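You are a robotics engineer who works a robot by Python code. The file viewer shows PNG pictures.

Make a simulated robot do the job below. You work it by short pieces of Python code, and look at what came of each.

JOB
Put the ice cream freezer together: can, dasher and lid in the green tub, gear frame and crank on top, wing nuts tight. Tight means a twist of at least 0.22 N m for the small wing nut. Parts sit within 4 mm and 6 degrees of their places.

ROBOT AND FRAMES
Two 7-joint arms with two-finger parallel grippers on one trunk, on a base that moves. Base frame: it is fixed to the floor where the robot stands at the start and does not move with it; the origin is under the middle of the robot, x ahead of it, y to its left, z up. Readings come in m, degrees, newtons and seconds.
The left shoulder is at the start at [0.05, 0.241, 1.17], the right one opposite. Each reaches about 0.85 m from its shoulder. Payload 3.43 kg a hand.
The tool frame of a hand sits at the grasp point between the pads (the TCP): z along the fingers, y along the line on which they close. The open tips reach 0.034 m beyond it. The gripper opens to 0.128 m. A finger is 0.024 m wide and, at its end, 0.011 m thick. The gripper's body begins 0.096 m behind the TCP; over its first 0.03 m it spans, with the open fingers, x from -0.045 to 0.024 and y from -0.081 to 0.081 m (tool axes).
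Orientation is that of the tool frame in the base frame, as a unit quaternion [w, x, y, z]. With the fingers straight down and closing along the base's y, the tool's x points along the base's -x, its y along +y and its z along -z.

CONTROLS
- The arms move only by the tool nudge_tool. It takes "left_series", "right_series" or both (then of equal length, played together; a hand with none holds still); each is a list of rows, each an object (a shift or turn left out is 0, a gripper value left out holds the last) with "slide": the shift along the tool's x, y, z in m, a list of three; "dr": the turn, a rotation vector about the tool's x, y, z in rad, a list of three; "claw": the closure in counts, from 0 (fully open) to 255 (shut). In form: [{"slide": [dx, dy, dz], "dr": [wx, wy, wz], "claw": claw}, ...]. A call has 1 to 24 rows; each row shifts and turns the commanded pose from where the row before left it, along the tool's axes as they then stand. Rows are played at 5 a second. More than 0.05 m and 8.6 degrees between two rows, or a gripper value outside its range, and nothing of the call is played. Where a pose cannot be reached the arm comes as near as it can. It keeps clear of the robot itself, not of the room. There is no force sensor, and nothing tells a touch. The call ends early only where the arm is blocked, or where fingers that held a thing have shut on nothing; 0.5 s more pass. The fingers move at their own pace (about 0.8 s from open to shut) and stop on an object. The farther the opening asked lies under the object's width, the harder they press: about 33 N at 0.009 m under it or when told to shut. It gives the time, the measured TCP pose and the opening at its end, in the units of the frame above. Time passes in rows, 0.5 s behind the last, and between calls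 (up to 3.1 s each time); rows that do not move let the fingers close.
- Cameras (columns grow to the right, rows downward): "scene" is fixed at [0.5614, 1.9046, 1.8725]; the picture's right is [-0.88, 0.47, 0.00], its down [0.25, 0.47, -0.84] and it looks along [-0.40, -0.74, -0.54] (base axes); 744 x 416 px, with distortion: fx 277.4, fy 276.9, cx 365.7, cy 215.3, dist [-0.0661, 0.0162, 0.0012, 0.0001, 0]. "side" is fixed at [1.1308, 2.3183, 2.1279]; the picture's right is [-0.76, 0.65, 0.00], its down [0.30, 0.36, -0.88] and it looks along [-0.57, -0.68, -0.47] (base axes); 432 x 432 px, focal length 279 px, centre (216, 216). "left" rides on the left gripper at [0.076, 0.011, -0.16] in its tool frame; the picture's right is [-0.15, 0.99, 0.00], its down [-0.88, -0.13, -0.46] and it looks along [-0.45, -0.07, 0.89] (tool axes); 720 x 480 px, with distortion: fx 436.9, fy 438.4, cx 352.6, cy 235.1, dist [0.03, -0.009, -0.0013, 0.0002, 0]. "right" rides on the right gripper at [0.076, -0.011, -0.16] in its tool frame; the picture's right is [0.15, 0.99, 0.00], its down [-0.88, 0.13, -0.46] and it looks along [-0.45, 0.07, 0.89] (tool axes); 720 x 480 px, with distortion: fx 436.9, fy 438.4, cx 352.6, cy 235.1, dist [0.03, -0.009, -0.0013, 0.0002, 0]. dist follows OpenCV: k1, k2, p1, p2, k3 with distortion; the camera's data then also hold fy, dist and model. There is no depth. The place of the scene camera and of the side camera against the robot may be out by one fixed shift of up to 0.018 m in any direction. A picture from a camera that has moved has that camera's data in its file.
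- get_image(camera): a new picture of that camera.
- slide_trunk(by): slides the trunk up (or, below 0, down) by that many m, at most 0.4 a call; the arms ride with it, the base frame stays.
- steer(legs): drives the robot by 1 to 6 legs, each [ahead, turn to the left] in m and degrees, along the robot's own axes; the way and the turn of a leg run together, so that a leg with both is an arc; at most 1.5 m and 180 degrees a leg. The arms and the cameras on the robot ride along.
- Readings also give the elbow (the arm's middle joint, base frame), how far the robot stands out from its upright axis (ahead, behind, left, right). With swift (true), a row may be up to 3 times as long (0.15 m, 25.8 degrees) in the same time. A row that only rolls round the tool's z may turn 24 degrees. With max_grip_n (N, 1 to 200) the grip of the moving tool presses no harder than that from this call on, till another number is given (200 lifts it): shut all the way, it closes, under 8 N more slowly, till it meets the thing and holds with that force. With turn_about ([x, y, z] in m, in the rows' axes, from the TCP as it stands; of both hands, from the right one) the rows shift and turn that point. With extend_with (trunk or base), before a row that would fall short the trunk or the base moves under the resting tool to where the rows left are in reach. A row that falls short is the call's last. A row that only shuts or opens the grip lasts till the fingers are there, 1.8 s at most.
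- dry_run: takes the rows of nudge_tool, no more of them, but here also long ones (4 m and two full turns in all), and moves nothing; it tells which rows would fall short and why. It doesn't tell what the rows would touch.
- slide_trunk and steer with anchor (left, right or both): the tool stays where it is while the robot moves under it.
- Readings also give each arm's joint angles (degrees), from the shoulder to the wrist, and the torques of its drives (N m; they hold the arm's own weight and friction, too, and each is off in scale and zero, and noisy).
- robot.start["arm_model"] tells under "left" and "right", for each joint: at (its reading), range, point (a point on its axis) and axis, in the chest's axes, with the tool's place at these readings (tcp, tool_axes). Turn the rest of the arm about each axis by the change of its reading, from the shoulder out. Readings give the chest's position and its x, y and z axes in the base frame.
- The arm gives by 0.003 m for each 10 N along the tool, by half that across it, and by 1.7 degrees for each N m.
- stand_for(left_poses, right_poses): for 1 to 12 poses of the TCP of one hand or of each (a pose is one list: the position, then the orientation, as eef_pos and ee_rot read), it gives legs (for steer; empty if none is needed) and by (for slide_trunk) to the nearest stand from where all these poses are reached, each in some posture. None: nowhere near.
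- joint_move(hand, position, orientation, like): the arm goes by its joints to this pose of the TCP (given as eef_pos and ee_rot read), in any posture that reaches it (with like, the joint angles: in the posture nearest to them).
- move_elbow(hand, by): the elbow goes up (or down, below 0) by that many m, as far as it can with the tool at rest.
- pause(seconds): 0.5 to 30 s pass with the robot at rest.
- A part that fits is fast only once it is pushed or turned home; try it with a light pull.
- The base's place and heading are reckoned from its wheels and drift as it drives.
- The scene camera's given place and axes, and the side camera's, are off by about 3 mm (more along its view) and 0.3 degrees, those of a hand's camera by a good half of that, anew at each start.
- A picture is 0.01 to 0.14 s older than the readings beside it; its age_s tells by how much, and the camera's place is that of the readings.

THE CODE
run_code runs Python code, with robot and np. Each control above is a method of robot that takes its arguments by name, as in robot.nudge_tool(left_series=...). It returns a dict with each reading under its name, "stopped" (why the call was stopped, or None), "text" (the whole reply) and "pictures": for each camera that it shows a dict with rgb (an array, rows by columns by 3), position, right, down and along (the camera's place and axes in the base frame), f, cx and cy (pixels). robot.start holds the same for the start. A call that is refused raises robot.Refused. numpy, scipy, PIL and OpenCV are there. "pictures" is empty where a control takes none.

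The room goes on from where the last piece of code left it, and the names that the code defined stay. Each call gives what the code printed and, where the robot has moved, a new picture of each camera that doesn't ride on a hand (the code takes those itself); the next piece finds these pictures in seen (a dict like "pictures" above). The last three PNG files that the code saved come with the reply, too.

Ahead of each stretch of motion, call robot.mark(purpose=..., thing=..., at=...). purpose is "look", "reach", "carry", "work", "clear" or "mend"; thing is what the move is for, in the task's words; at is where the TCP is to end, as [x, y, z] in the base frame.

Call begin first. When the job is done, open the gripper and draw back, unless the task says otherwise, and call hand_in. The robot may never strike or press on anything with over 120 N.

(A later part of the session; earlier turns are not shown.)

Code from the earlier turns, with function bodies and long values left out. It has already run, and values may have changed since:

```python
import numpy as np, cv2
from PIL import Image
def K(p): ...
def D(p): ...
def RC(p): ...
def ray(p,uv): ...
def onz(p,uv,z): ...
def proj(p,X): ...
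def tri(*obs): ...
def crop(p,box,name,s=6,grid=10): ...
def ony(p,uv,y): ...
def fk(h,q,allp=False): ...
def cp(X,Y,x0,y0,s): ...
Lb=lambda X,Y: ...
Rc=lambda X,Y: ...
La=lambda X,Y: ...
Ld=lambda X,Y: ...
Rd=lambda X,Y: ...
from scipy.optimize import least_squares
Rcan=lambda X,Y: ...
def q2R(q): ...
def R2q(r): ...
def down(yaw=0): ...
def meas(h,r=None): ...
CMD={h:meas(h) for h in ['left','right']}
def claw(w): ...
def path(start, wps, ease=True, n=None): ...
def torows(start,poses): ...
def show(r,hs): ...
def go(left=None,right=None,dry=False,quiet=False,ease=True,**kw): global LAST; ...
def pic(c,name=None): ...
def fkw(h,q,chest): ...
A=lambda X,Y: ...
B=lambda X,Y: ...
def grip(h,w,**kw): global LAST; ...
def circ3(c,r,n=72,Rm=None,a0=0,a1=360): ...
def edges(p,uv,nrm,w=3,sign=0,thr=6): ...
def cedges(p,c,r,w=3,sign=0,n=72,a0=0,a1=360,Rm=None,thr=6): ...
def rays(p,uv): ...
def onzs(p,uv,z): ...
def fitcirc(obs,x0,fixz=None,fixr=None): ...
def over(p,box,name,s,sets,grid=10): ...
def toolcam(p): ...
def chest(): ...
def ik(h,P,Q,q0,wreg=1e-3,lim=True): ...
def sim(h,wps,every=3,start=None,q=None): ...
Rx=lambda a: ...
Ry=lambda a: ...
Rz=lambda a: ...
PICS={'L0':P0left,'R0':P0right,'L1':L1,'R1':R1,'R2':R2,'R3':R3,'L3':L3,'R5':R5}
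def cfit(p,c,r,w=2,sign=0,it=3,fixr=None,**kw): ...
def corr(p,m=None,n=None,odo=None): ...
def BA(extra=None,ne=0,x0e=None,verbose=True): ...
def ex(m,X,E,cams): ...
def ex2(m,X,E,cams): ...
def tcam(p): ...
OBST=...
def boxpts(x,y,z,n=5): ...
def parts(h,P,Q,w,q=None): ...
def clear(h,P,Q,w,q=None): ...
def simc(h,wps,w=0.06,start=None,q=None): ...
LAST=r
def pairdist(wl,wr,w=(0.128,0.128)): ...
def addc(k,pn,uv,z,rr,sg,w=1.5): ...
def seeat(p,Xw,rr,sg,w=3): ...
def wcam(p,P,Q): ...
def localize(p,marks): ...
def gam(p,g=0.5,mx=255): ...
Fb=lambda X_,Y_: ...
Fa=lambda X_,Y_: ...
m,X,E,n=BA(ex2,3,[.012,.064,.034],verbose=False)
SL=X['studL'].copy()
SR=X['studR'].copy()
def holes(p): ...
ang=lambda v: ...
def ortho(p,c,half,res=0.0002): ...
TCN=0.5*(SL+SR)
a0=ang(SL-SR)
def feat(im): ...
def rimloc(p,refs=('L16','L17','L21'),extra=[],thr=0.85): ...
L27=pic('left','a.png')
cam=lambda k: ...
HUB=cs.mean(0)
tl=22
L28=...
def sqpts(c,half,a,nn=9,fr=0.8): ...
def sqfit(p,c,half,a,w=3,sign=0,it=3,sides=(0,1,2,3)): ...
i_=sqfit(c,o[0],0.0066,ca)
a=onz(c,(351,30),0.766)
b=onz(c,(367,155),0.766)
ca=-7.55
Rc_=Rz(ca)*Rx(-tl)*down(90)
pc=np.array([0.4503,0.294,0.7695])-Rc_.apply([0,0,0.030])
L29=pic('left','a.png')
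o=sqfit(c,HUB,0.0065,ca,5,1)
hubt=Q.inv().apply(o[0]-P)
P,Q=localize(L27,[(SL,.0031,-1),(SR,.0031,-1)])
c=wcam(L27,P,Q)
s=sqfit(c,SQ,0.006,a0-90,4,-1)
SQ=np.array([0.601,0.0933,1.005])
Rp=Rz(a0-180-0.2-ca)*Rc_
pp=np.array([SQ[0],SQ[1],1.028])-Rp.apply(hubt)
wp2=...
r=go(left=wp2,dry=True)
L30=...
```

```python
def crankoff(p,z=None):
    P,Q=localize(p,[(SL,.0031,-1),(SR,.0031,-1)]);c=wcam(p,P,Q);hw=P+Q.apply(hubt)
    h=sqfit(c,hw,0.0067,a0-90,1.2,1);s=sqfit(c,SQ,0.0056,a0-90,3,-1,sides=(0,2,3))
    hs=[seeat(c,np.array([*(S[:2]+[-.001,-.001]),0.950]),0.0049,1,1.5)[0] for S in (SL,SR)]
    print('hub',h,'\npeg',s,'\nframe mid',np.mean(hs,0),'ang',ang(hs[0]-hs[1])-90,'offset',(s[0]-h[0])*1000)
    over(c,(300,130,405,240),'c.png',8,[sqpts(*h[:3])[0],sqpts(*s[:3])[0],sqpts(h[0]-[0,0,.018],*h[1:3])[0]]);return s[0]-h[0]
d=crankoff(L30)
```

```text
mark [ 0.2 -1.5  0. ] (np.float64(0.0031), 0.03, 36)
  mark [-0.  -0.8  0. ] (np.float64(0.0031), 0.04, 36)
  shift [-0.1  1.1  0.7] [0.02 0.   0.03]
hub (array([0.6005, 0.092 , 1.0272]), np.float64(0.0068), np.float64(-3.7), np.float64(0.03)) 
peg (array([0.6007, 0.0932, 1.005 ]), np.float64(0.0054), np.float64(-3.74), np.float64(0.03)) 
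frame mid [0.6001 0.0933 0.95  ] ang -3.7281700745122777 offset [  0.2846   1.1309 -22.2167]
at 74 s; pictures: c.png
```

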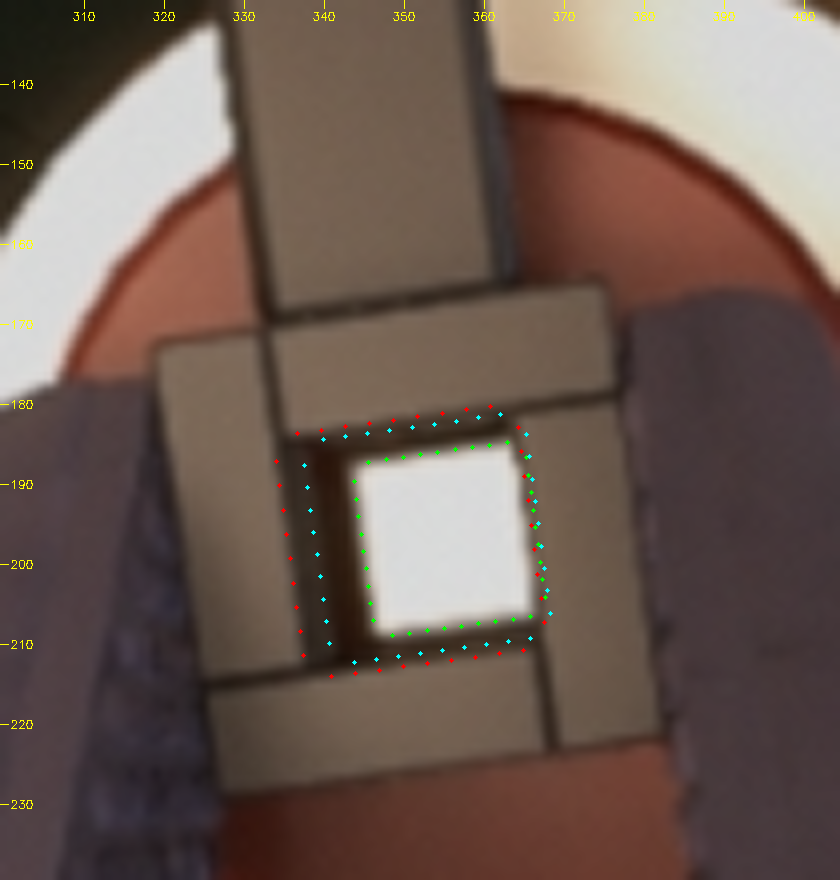

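```python
c0=CMD['left'][0]+[0.0002,0.0013,0]
go(left=[dict(p=c0+[0,0,-0.002],n=1,b=0.001),dict(p=c0+[0,0,-0.009],v=0.004)],ease=False)
L31=pic('left','a.png');d=crankoff(L31)
```

```text
left pos [0.6137 0.0935 1.0401] err mm [ 0.1 -0.4 -0.8] rot err [-0.12 -0.07  0.17] w 0.0256
   q [104.5, 24.7, -93.8, 89.4, 122.7, -102.6, 63.8] tau [18.21, 0.13, 8.63, -2.23, 0.39, -0.45, 0.07] elbow [0.5561, 0.3509, 1.2427]
   t 75.5 chest [0.2235, -0.0003, 1.171] stopped None
  mark [ 0.1 -0.1  0. ] (np.float64(0.003), 0.07, 35)
  mark [0.2 0.5 0. ] (np.float64(0.003), 0.03, 36)
  shift [-0.1 -0.2  0.6] [-0.    0.   -0.01]
hub (array([0.6011, 0.0939, 1.0188]), np.float64(0.0068), np.float64(-3.53), np.float64(0.03)) 
peg (array([0.6008, 0.0934, 1.005 ]), np.float64(0.0054), np.float64(-4.07), np.float64(0.02)) 
frame mid [0.6003 0.0935 0.95  ] ang -3.7723610333648594 offset [ -0.2903  -0.4732 -13.7761]
at 76 s; pictures: scene, side, a.png, c.png
```

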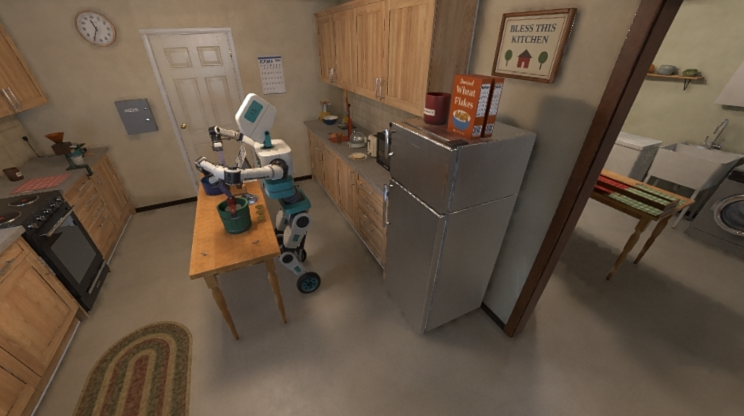

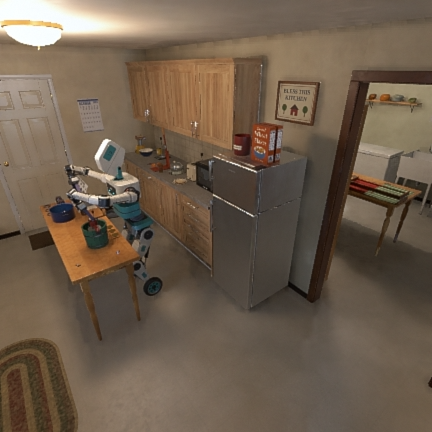

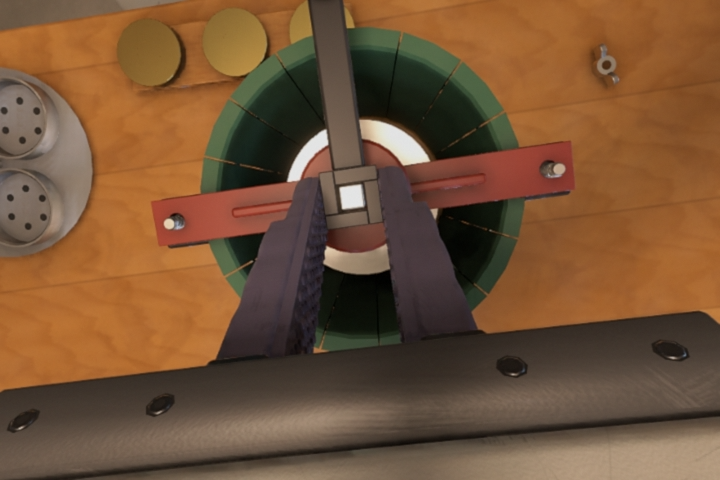

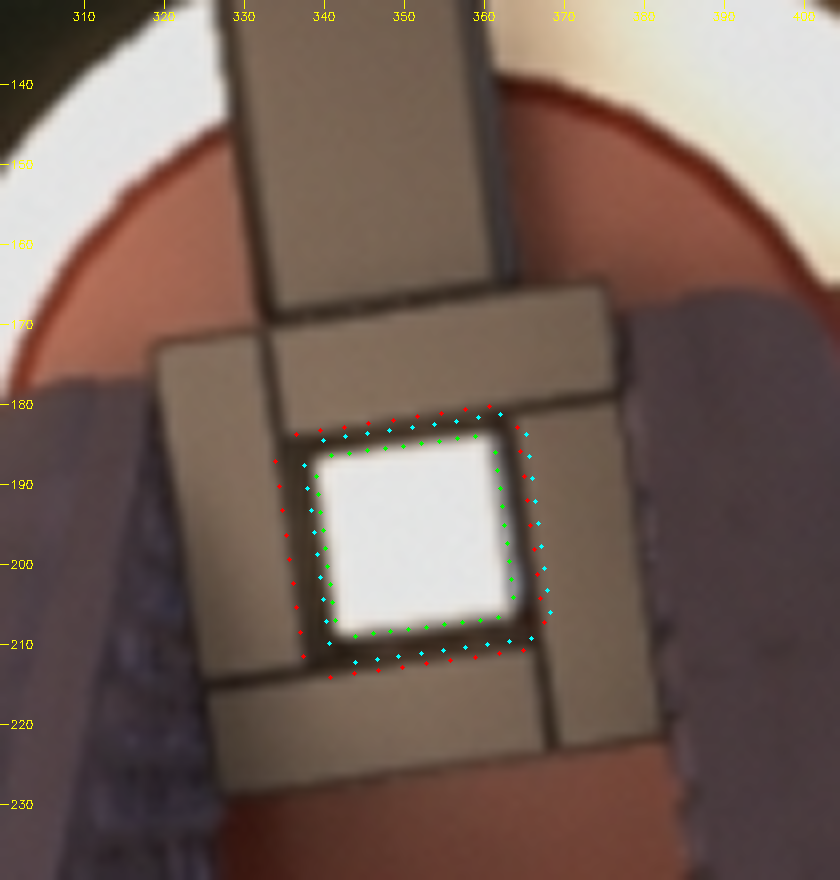

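```python
robot.mark(purpose='work',thing='crank',at=[0.6135,0.0933,1.024])
c0=CMD['left'][0]+[-0.0002,-0.0003,0]
go(left=[dict(p=c0+[0,0,-0.0205],v=0.006)])
L32=pic('left','a.png');R32=pic('right');crop(R32,(460,0,720,230),'b.png',4)
P,Q=localize(L32,[(SL,.0031,-1),(SR,.0031,-1)]);print(P+Q.apply(hubt));crop(L32,(300,130,405,240),'c.png',8)
```

```text
left pos [0.6141 0.093  1.0257] err mm [ 0.7 -0.6  5.3] rot err [-0.22  0.16  0.19] w 0.0256
   q [102.9, 24.9, -94.2, 89.9, 121.5, -101.4, 63.5] tau [11.36, -0.01, 3.3, 0.7, -0.48, 0.14, 0.11] elbow [0.5561, 0.3516, 1.2339]
   t 76.7 chest [0.2229, -0.0003, 1.1714] stopped None
  mark [ 0.6 -0.8  0. ] (np.float64(0.003), 0.05, 33)
  mark [0.8 0.1 0. ] (np.float64(0.003), 0.05, 36)
  shift [-0.7  0.4  0.9] [ 0.    0.01 -0.02]
[0.6009 0.094  1.0048]
at 77 s; pictures: scene, side, a.png, b.png, c.png
```

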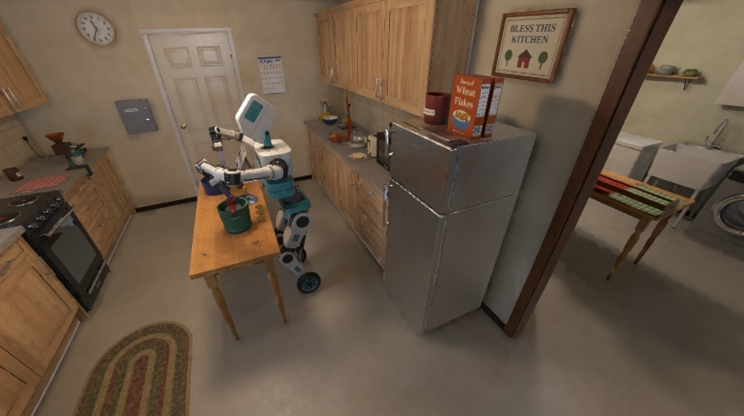

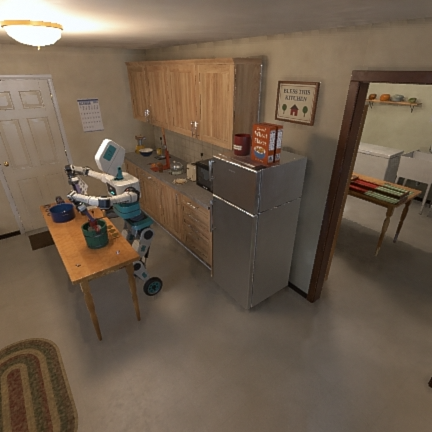

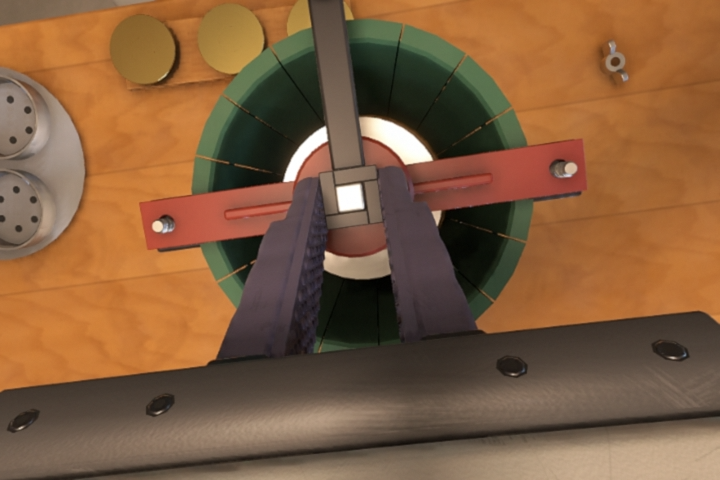

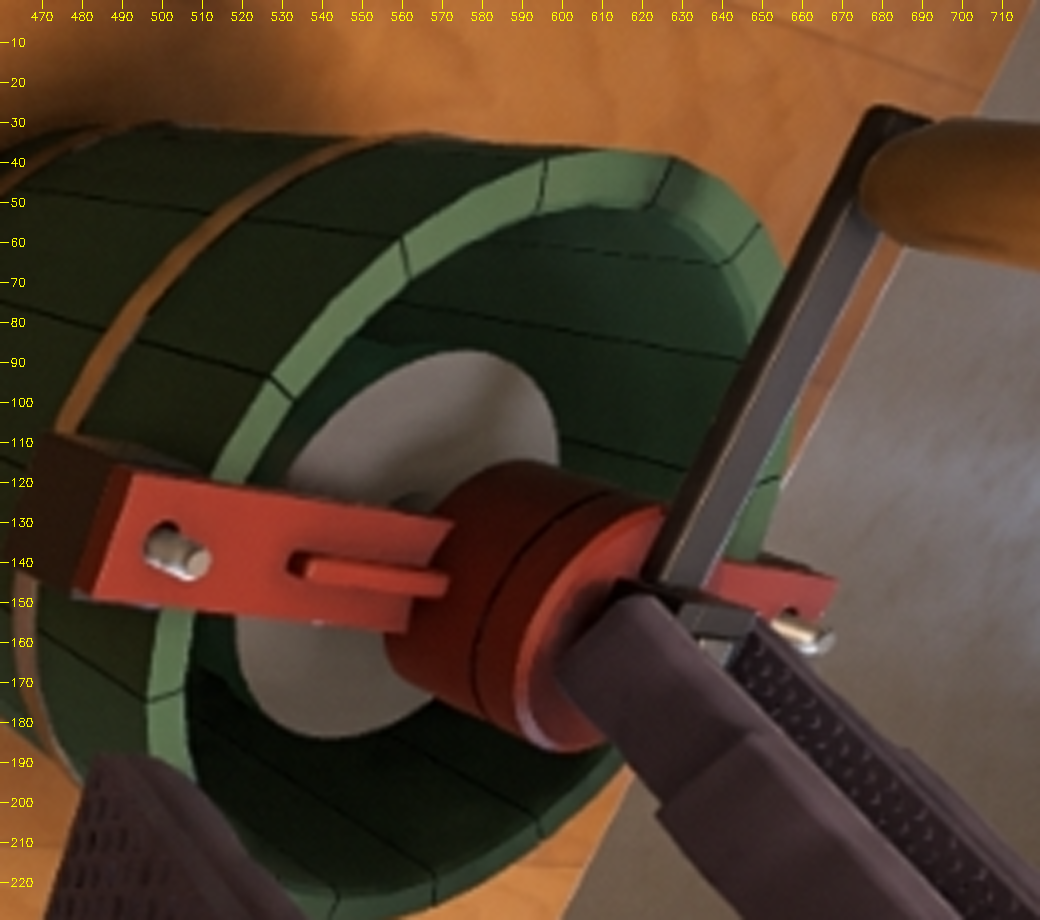

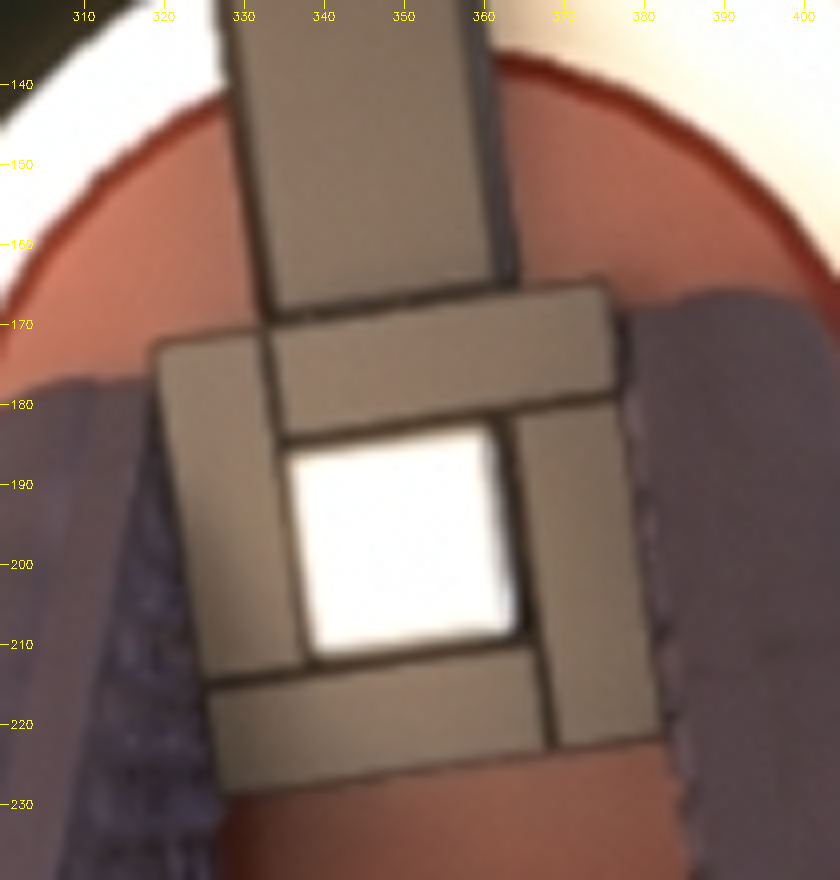

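```python
robot.mark(purpose='clear',thing='crank',at=[0.62,0.10,1.08])
go(left=[dict(p=CMD['left'][0]+[0,0,0.004],w=0.045,n=2)],quiet=True)
L33=pic('left','a.png')
def orth(p,c,half,res):
    im,_=ortho(gam(p,0.7),c,half,res);return np.ascontiguousarray(im[::-1,::-1])
P,Q=localize(L33,[(SL,.0031,-1),(SR,.0031,-1)]);c33=wcam(L33,P,Q)
NA=X['nutA'].copy();NB=X['nutB'].copy();print(NA,NB)
ims=[orth(cam('L0'),[*NA[:2],0.776],0.03,0.00015),orth(cam('R5'),[*NA[:2],0.776],0.03,0.00015),orth(c33,[*NA[:2],0.776],0.03,0.00015)]
im2=[orth(cam(k),[*NB[:2],0.776],0.03,0.00015) for k in ('L14','L15','L22')]
Image.fromarray(np.vstack([np.hstack(ims),np.hstack(im2)])).save('b.png')
```

```text
mark [-1.4 -0.3  0. ] (np.float64(0.0031), 0.06, 36)
  mark [-1.7 -0.2  0. ] (np.float64(0.003), 0.03, 36)
  shift [1.5 0.3 0. ] [ 0.   -0.01  0.04]
[0.527  0.3411 0.7692] [0.8333 0.312  0.7692]
at 78 s; pictures: scene, side, a.png, b.png
```

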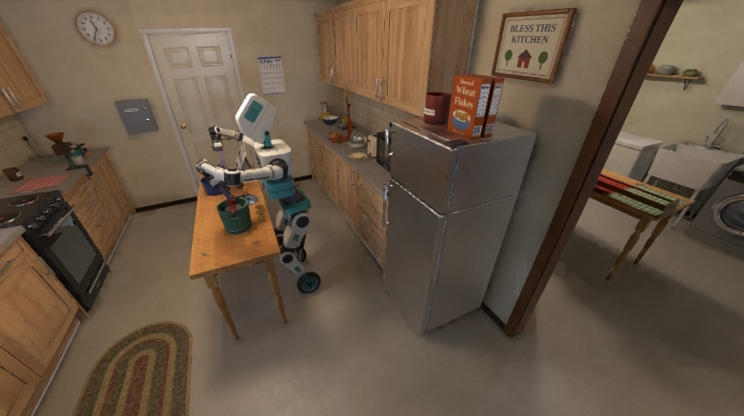

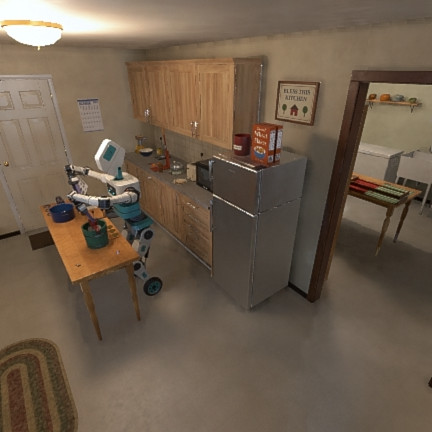

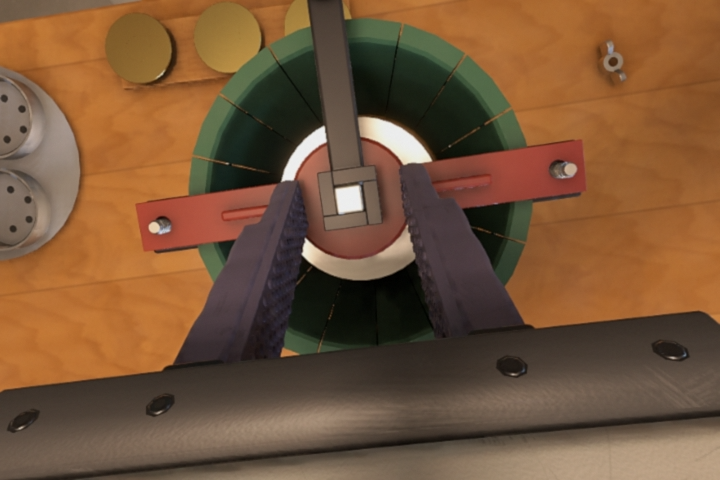

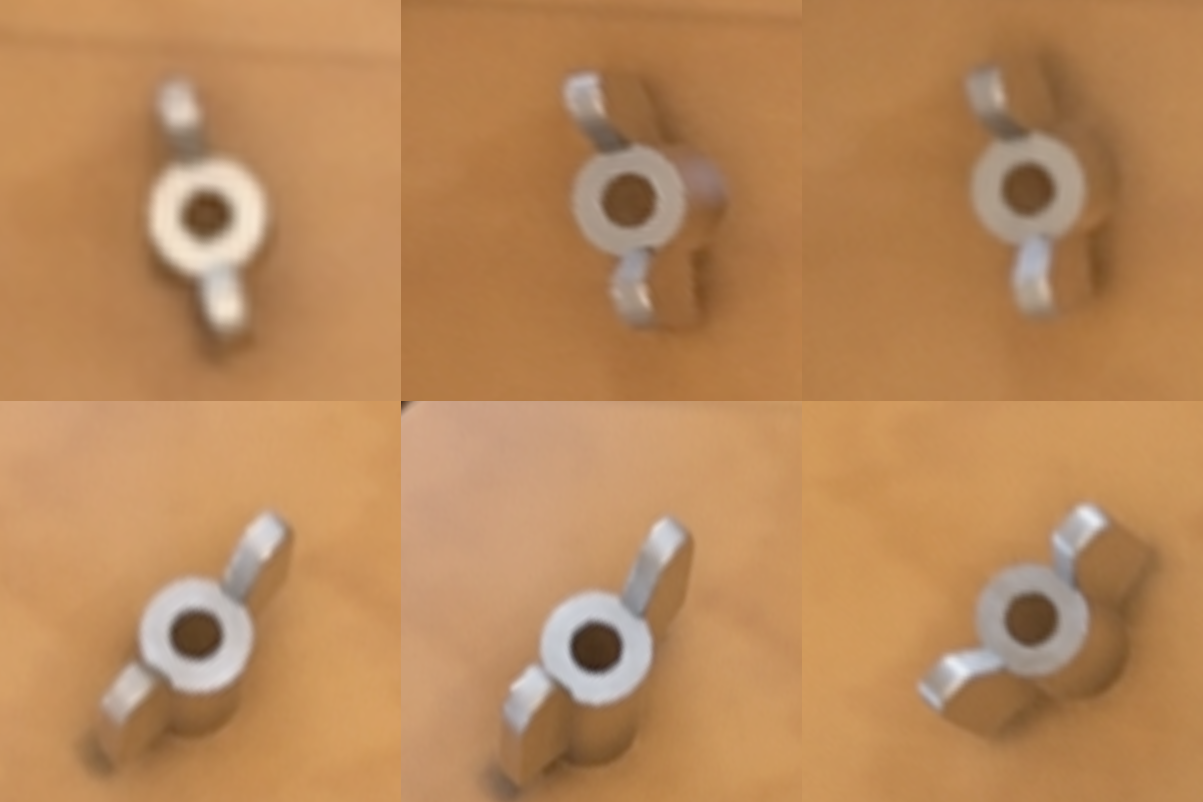

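```python
OBST['knob']=(np.array([0.501,0.100]),0.014,1.055);OBST['sq']=(TCN[:2],0.018,1.006)
wp=[dict(p=[0.616,0.097,1.075],b=0.02),dict(p=[0.555,0.33,1.03],R=Ry(5)*down(8),b=0.06,w=0.036),dict(p=[NA[0]+0.002,NA[1]+.002,0.87],R=down(12.5)),dict(p=[NA[0],NA[1],0.818])]
simc('left',wp+[dict(p=[NA[0],NA[1],0.795])],0.045);r=go(left=wp+[dict(p=[NA[0],NA[1],0.795])],dry=True)
if 'every row is in reach' in r['text']:
    robot.mark(purpose='reach',thing='wing nut',at=[float(NA[0]),float(NA[1]),0.795])
    go(left=wp)
    L34=pic('left','a.png');R34=pic('right');crop(gam(R34,.8),(560,90,690,200),'b.png',8)
    c=wcam(L34,*L34['tcp']);print(seeat(c,NA,.0042,1,5),seeat(c,NA,.0085,-1,4),seeat(corr(L34),NA,.0042,1,5))
```

```text
{'body': (0.046, 'blkL', 13), 'cam': (0.144, 'blkL', 14), 'fing': (0.002, 'table', 14), 'wrist': (0.091, 'blkL', 14), 'fore': (0.114, 'blkL', 14)} 
  q end [  84.   81. -115.  128.   69.  -67.   64.] min [  84.   25. -115.   89.   69. -106.   58.] max [110.  85. -92. 132. 125. -67.  66.]
15 rows: every row is in reach
left pos [0.5253 0.3394 0.8177] err mm [-1.7 -1.7 -0.3] rot err [-0.01  0.11  0.02] w 0.0357
   q [88.5, 82.6, -114.5, 129.8, 72.6, -70.6, 63.1] tau [8.37, 0.84, 7.3, 2.32, 0.1, -0.15, -0.03] elbow [0.3367, 0.5455, 1.1611]
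   t 81.0 chest [0.223, -0.0002, 1.1683] stopped None
(array([0.5266, 0.3393, 0.7692]), np.float64(0.0042), 0.02, 36) (array([0.5265, 0.3393, 0.7692]), np.float64(0.0085), 0.07, 34) (array([0.5281, 0.3407, 0.7692]), np.float64(0.0042), 0.02, 36)
at 81 s; pictures: scene, side, a.png, b.png
```

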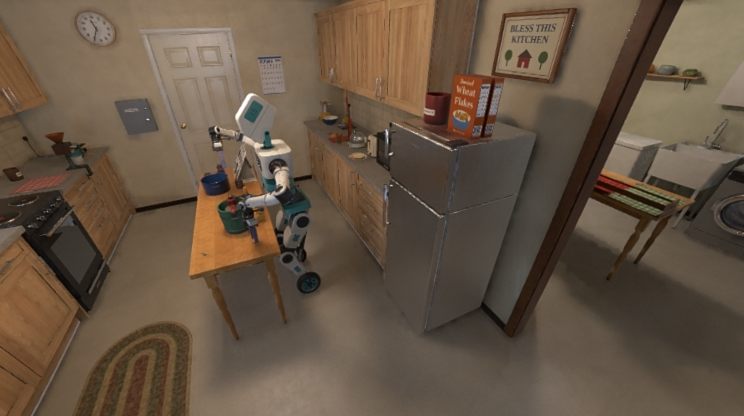

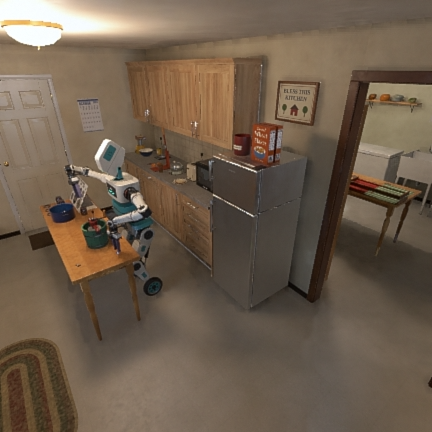

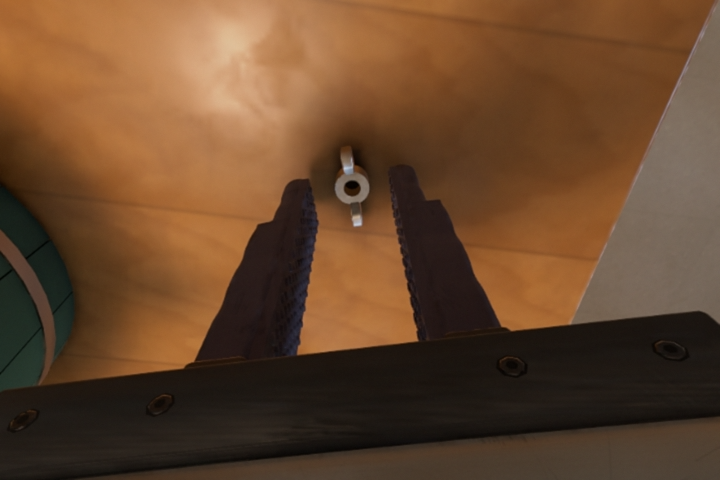

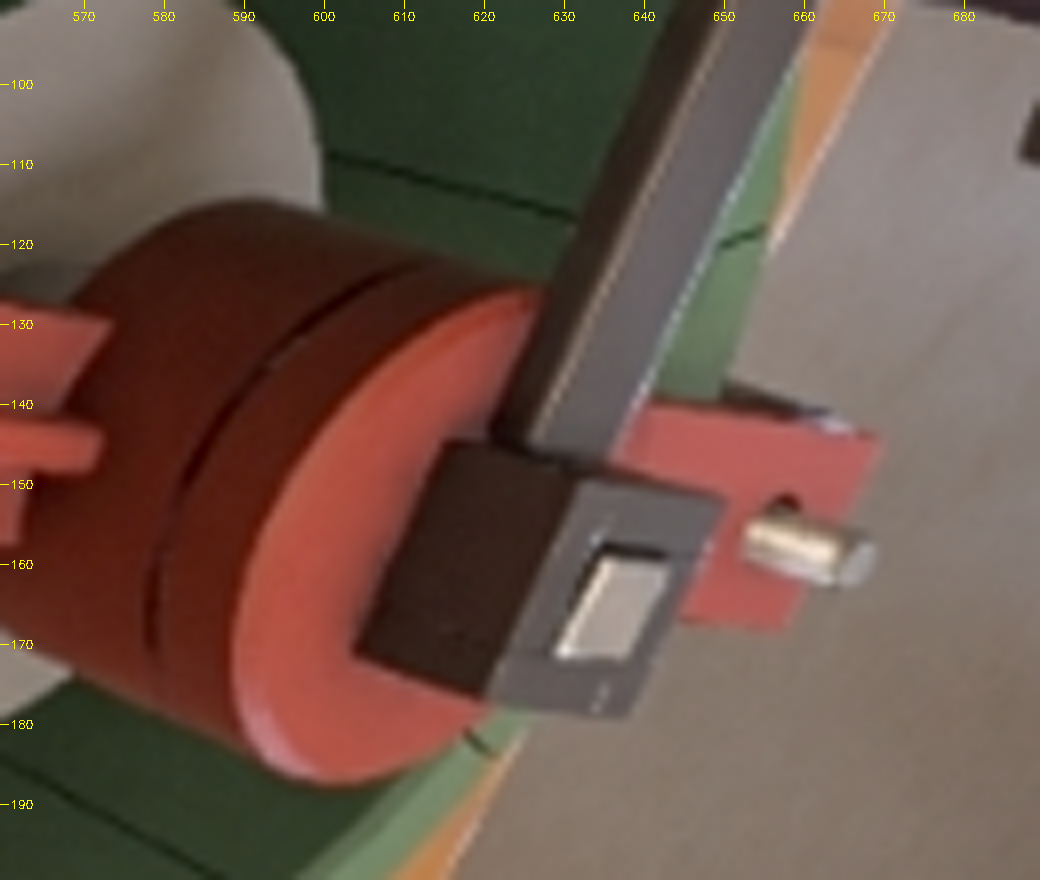

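```python
def nutfit(p,c,w=4):
    c1,r1,res1,e1=cfit(p,c,.0042,w,1,fixr=.0042,it=2);c1,r1,res1,e1=cfit(p,c1,.0042,1.5,1)
    c2,r2,res2,e2=cfit(p,c1,.0085,1.5,-1)
    return c1,round(r1*1000,3),c2,round(r2*1000,3),res1,res2
for k in ('L14','L15','L22'): print(nutfit(cam(k),NB))
print(nutfit(tcam(L34),[-.001,0,0.0485]))
c0=CMD['left'][0]+[0.0011,0,0]
go(left=[dict(p=[c0[0],c0[1],0.7950],v=0.01)])
L35=pic('left');print(nutfit(tcam(L35),[0,0,0.0255]))
grip('left',0.0)
L36=pic('left','a.png');print(nutfit(tcam(L36),[0,0,0.0255]))
a=crop(gam(L35,.7),(300,140,405,260),'b.png',6);b=crop(gam(L36,.7),(300,140,405,260),'b.png',6);Image.fromarray(np.hstack([a,b])).save('b.png')
```

```text
(array([0.8333, 0.312 , 0.7692]), np.float64(4.087), array([0.8332, 0.312 , 0.7692]), np.float64(8.532), 0.04, 0.08)
(array([0.8333, 0.312 , 0.7692]), np.float64(4.129), array([0.8333, 0.312 , 0.7692]), np.float64(8.505), 0.02, 0.1)
(array([0.8334, 0.3121, 0.7692]), np.float64(4.161), array([0.8332, 0.3121, 0.7692]), np.float64(8.53), 0.02, 0.07)
(array([-0.0014, -0.0004,  0.0485]), np.float64(4.163), array([-0.0012, -0.0004,  0.0485]), np.float64(8.543), 0.02, 0.05)
left pos [0.5256 0.3417 0.7953] err mm [-2.5  0.6  0.3] rot err [-0.01  0.11  0.02] w 0.0357
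   q [85.3, 80.7, -115.8, 127.3, 69.9, -66.8, 63.7] tau [7.9, 1.35, 6.78, 2.51, -0.1, -0.01, 0.06] elbow [0.3428, 0.5442, 1.1564]
   t 82.1 chest [0.223, -0.0002, 1.1683] stopped None
(array([ 0.0004, -0.0012,  0.0255]), np.float64(4.174), array([ 0.0004, -0.0012,  0.0255]), np.float64(8.547), 0.02, 0.04)
left pos [0.5256 0.3419 0.7952] err mm [-2.5  0.8  0.2] rot err [-0.01  0.11  0.02] w 0.0157
   q [85.3, 80.7, -115.8, 127.3, 69.9, -66.8, 63.7] tau [8.16, 0.64, 7.0, 2.11, 0.0, -0.07, 0.03] elbow [0.3427, 0.5441, 1.1568]
   t 82.9 chest [0.223, -0.0002, 1.1683] stopped None
(array([ 0.0003, -0.0002,  0.0255]), np.float64(4.196), array([ 0.0005, -0.0003,  0.0255]), np.float64(8.425), 0.01, 0.21)
at 83 s; pictures: scene, side, a.png, b.png
```

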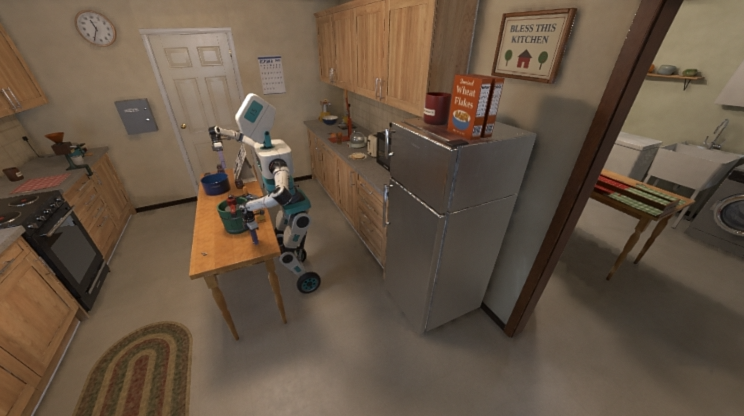

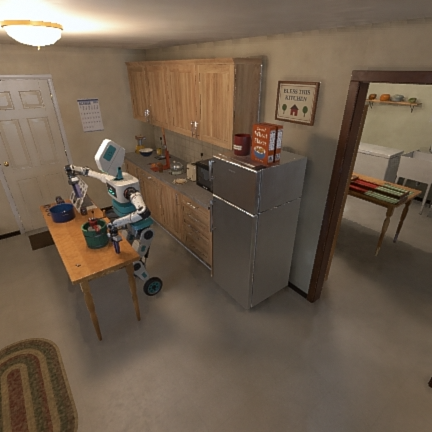

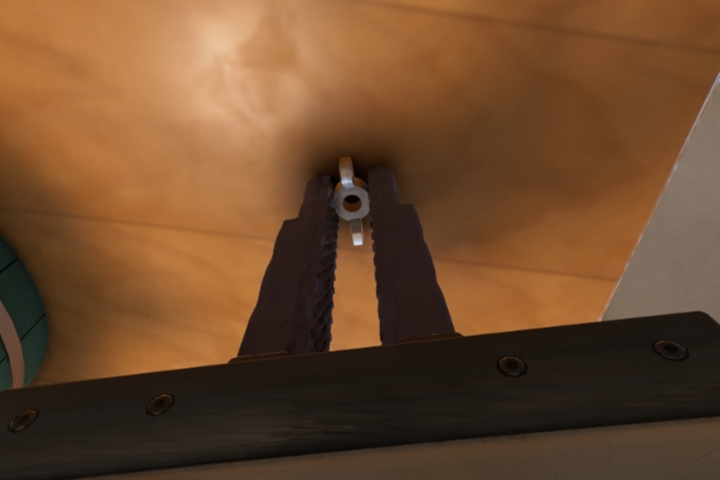

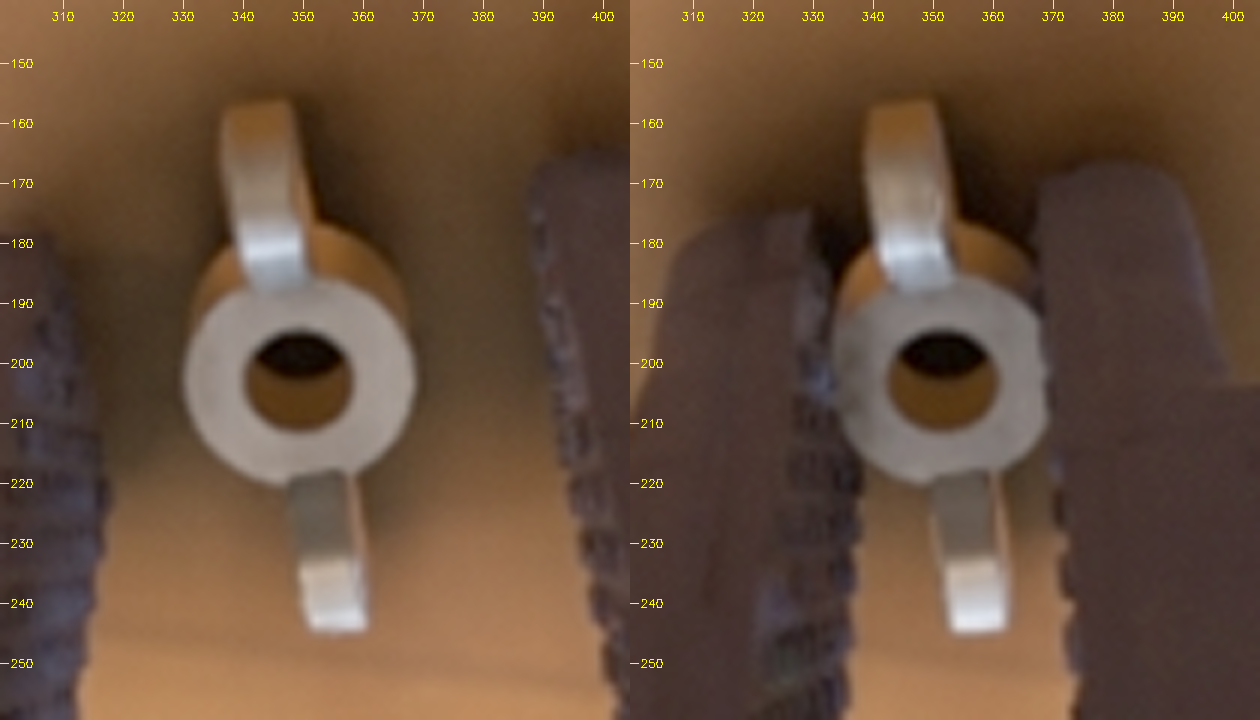

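```python
nutt=np.array([0.0004,-0.0003,0.0255])
q,e=ik('left',np.array([SL[0],SL[1],1.0]),down(100),np.array([112,53,-103,118,105,-88,160.]));print(q,e)
Q=down(96);tp=SL-Q.apply(nutt)
wp=[dict(p=[0.54,0.335,0.93],R=down(38),b=0.05),dict(p=[0.575,0.29,1.022],R=down(65),b=0.04),dict(p=[tp[0]-.002,tp[1]+.004,1.022],R=Q,b=0.012),dict(p=[tp[0],tp[1],1.005],v=0.012)]
simc('left',wp,0.017);r=go(left=wp,dry=True)
r2=go(left=wp+[dict(p=[tp[0],tp[1],0.99],R=down(-20)),dict(R=down(-130)),dict(R=down(-230))],dry=True)
```

```text
[ 112.6191   51.9522 -103.1165  119.2691  104.4048  -87.6237  165.7118] 1.5443610691309703e-07
{'body': (0.048, 'blkL', 0), 'cam': (0.118, 'knob', 13), 'fing': (0.008, 'studL', 13), 'wrist': (0.092, 'blkL', 0), 'fore': (0.123, 'blkL', 0)} 
  q end [109.  52. -98. 119. 104. -91. 162.] min [  88.   52. -114.  119.   73.  -97.   67.] max [111.  84. -96. 133. 105. -70. 162.]
14 rows: every row is in reach
58 rows: every row is in reach
at 83 s; pictures: scene, side
```

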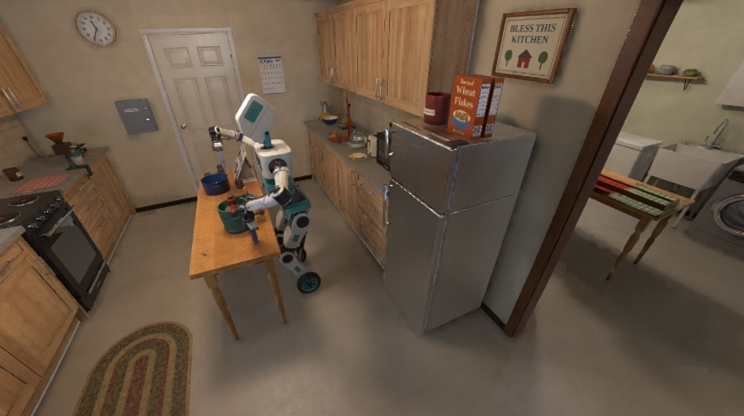

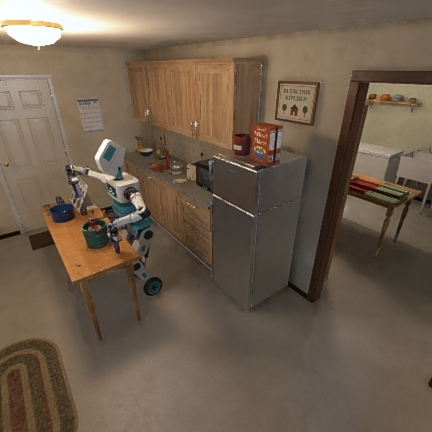

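```python
robot.mark(purpose='carry',thing='wing nut',at=[float(tp[0]),float(tp[1]),0.995])
go(left=wp);print([l for l in LAST['text'].split('\n') if 'allow' in l])
L37=pic('left','a.png');R37=pic('right');crop(gam(R37,.8),(620,120,720,200),'b.png',10)
print(nutfit(tcam(L37),nutt))
P,Q=rimloc(L37,extra=[(NB,.0041,1)] if 0<proj(wcam(L37,*L37['tcp']),NB)[0][0]<720 else []);print((P+Q.apply(nutt)-SL)*1000)
c=wcam(L37,P,Q)
over(gam(c,.7),(290,110,415,260),'c.png',7,[circ3([*SL[:2],0.950],0.004,24),circ3(SL,0.0031,24),circ3([*(SL[:2]+[-.0014,-.0008]),0.950],0.0049,24)])
```

```text
left pos [0.607  0.2075 1.0058] err mm [-1.4  0.6  0.8] rot err [-0.15 -0.17  0.  ] w 0.0157
   q [108.4, 53.1, -97.5, 119.8, 103.0, -90.7, 162.3] tau [13.58, -0.48, 8.45, -1.42, -0.08, -0.01, 0.04] elbow [0.467, 0.4801, 1.2332]
   t 86.1 chest [0.2228, -0.0011, 1.1709] stopped None
["left joints allow a turn about the tool's z of: [330.0, -10.0]"]
(array([ 0.0003, -0.0002,  0.0255]), np.float64(4.217), array([ 0.0005, -0.0003,  0.0255]), np.float64(8.372), 0.02, 0.2)
  n 3 rms px 0.14 shift [-0.2  1.  -0.1] [0.03 0.03 0.05]
[-1.624   1.5626 17.3382]
at 86 s; pictures: scene, side, a.png, b.png, c.png
```

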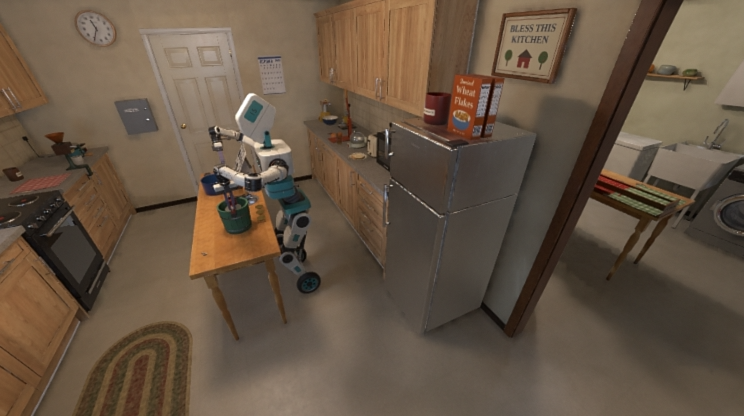

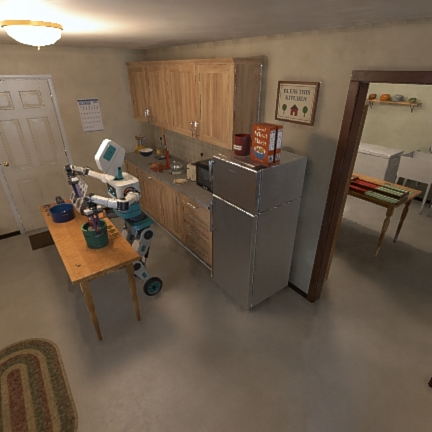

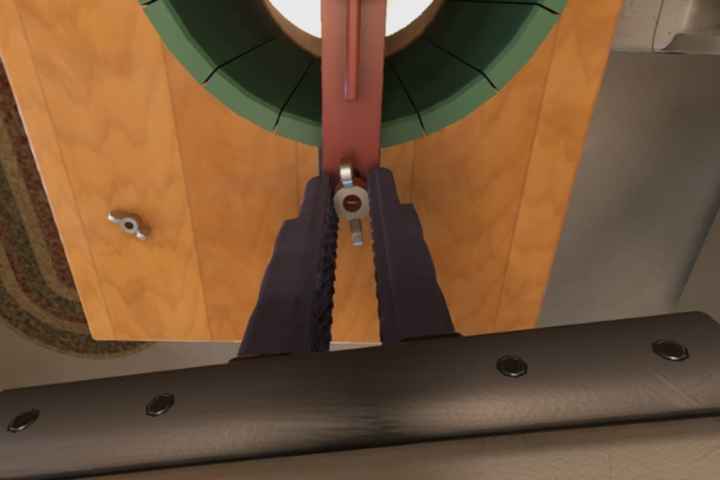

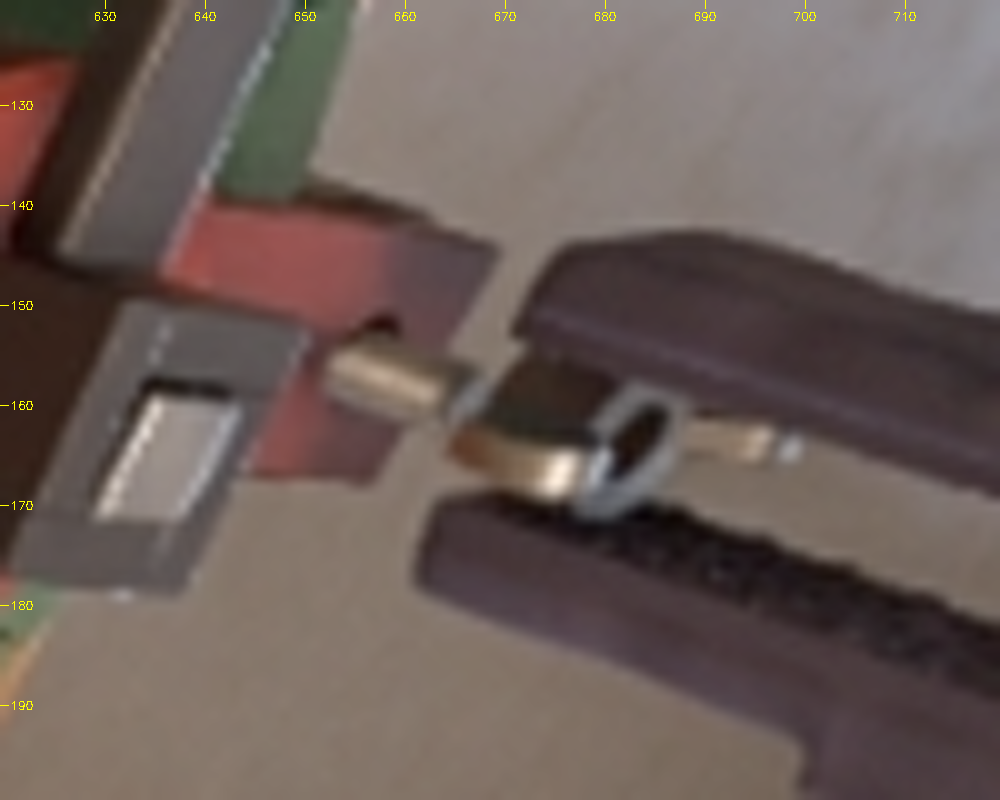

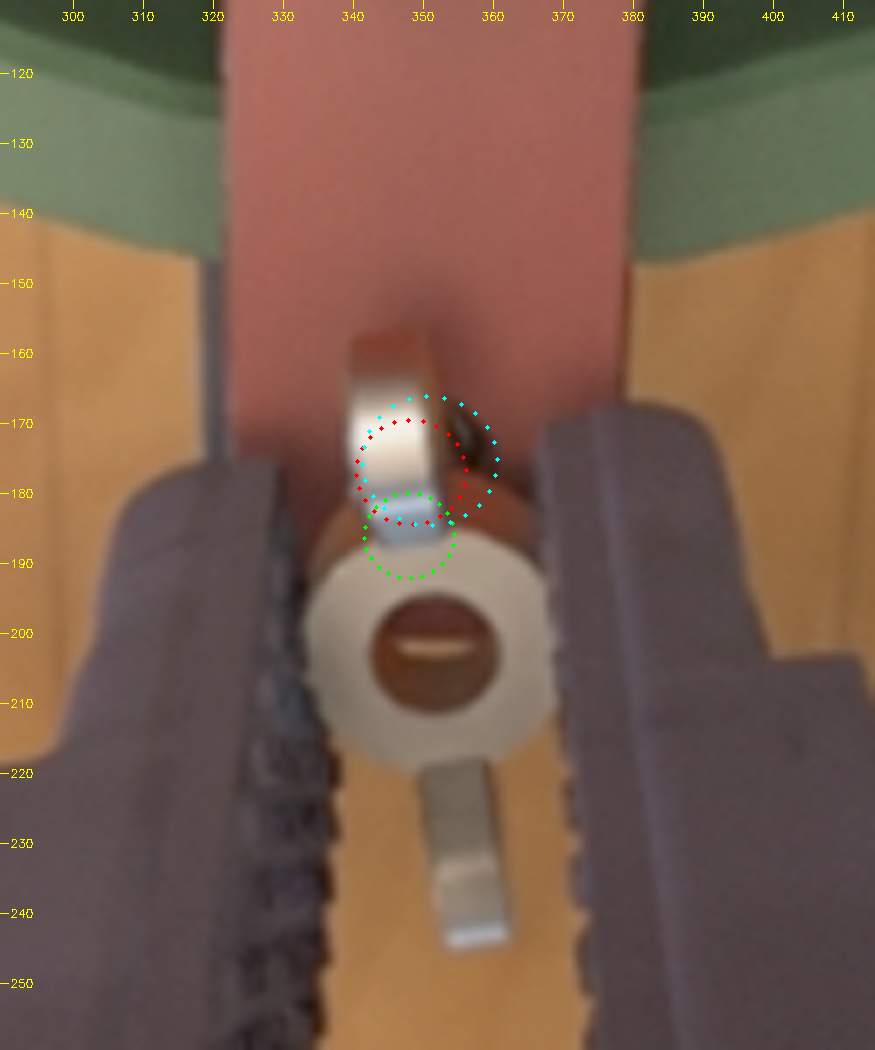

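```python
XC={}
for nm,p in [('L27',L27),('L30',L30),('L33',L33)]:
    XC[nm]=wcam(p,*localize(p,[(SL,.0031,-1),(SR,.0031,-1)]))
cam=lambda k:XC[k] if k in XC else corr(PICS[k],None,n[k],[-0.0011,0,-0.0005] if k in('L0','R0') else None)
REFS=('L16','L17','L21','L27','L30','L33')
P,Q=rimloc(L37,REFS,extra=[(NB,.0041,1)],thr=0.7);nw=P+Q.apply(nutt);print((nw-SL)*1000)
c=corr(R37);print(proj(c,nw)-proj(c,SL),np.array(cp(638,439,620,120,10))-cp(470,402,620,120,10))
for d in np.eye(3): print(proj(c,nw+d*.001)-proj(c,nw))
c=wcam(L37,P,Q)
Image.fromarray(np.hstack([orth(c,[SL[0],SL[1]-0.02,0.950],0.05,0.00015),orth(XC['L33'],[SL[0],SL[1]-0.02,0.950],0.05,0.00015)])).save('a.png')
```

```text
mark [ 0.1 -0.9  0. ] (np.float64(0.0031), 0.05, 36)
  mark [-0.8  0.6  0. ] (np.float64(0.003), 0.02, 33)
  shift [-0.1  0.4  1.2] [-0.05  0.    0.13]
  mark [ 0.2 -1.5  0. ] (np.float64(0.0031), 0.03, 36)
  mark [-0.  -0.8  0. ] (np.float64(0.0031), 0.04, 36)
  shift [-0.1  1.1  0.7] [0.02 0.   0.03]
  mark [-1.4 -0.3  0. ] (np.float64(0.0031), 0.06, 36)
  mark [-1.7 -0.2  0. ] (np.float64(0.003), 0.03, 36)
  shift [1.5 0.3 0. ] [ 0.   -0.01  0.04]
  n 9 rms px 0.33 shift [-0.   1.2 -0.5] [ 0.05  0.04 -0.  ]
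[-1.4166  1.7732 16.8892]
[[17.0812  4.1032]] [16.8  3.7]
[[-0.4811  0.9107]]
[[0.5968 0.0127]]
[[0.9401 0.3258]]
at 86 s; pictures: a.png
```

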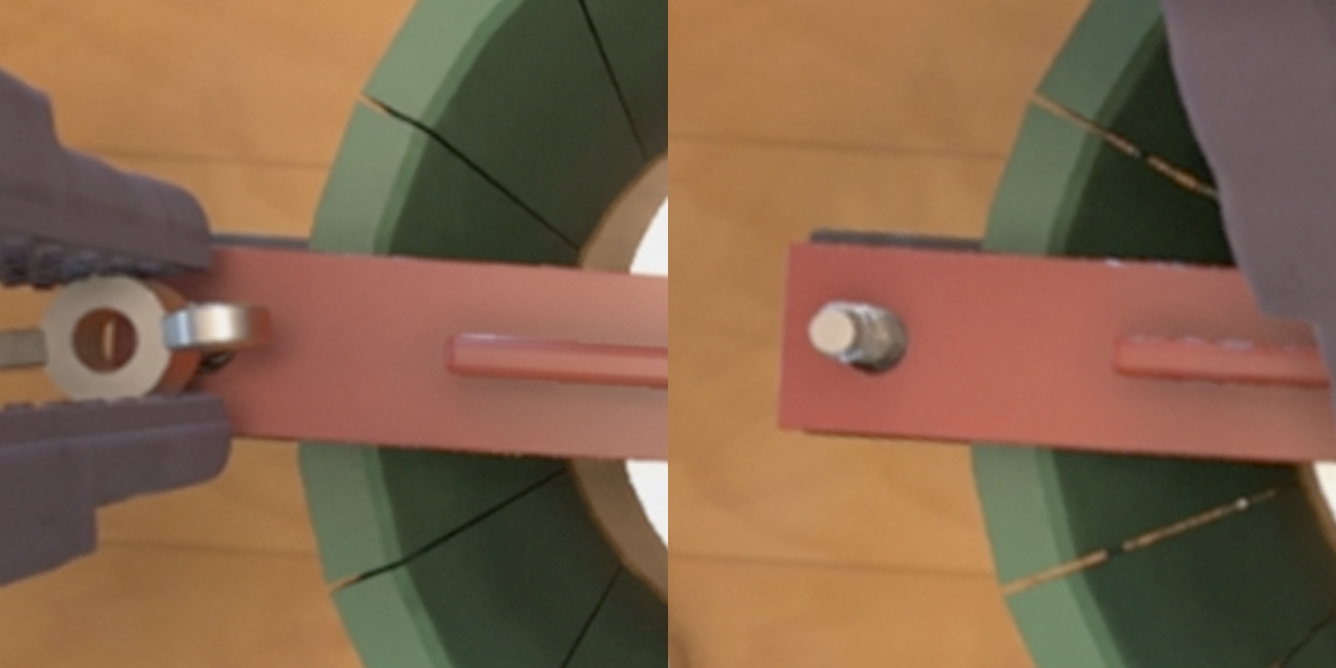

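```python
c0=CMD['left'][0]+[0.0015,-0.0016,0]
go(left=[dict(p=c0+[0,0,-0.003],n=1,b=0.001),dict(p=c0+[0,0,-0.0085],v=0.003)],ease=False)
def nutlook(S,box,nm=None):
    global PL,PR
    PL=pic('left');PR=pic('right')
    print('in hand',nutfit(tcam(PL),nutt))
    P,Q=PL['tcp']
    try: P,Q=rimloc(PL,REFS,thr=0.7)
    except Exception as e: print('no rim')
    print('nut top - stud top',(P+Q.apply(nutt)-S)*1000)
    a=crop(gam(PL,.7),(300,140,405,260),'a.png',6);b=crop(gam(PR,.8),box,'a.png',9);Image.fromarray(np.hstack([a,b])).save('a.png')
    print([l for l in LAST['text'].split('\n') if 'allow' in l])
    return PL,PR
BXL=(625,120,715,200)
L38,R38=nutlook(SL,BXL)
```

```text
left pos [0.6086 0.2067 0.9966] err mm [-1.3  1.4  0.1] rot err [-0.08 -0.09  0.  ] w 0.0157
   q [107.3, 52.6, -97.9, 119.5, 102.0, -89.9, 162.4] tau [13.86, -1.26, 8.52, -1.51, -0.05, 0.01, 0.0] elbow [0.4699, 0.4733, 1.2282]
   t 87.0 chest [0.2228, -0.0011, 1.1709] stopped None
in hand (array([ 0.0004, -0.0001,  0.0255]), np.float64(4.276), array([ 0.0007, -0.0003,  0.0255]), np.float64(8.255), 0.04, 0.19)
  n 7 rms px 0.23 shift [ 0.8 -0.1  0.2] [-0.    0.   -0.06]
nut top - stud top [ 1.001  -0.3339  8.4087]
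["left joints allow a turn about the tool's z of: [330.0, -10.0]"]
at 87 s; pictures: scene, side, a.png
```

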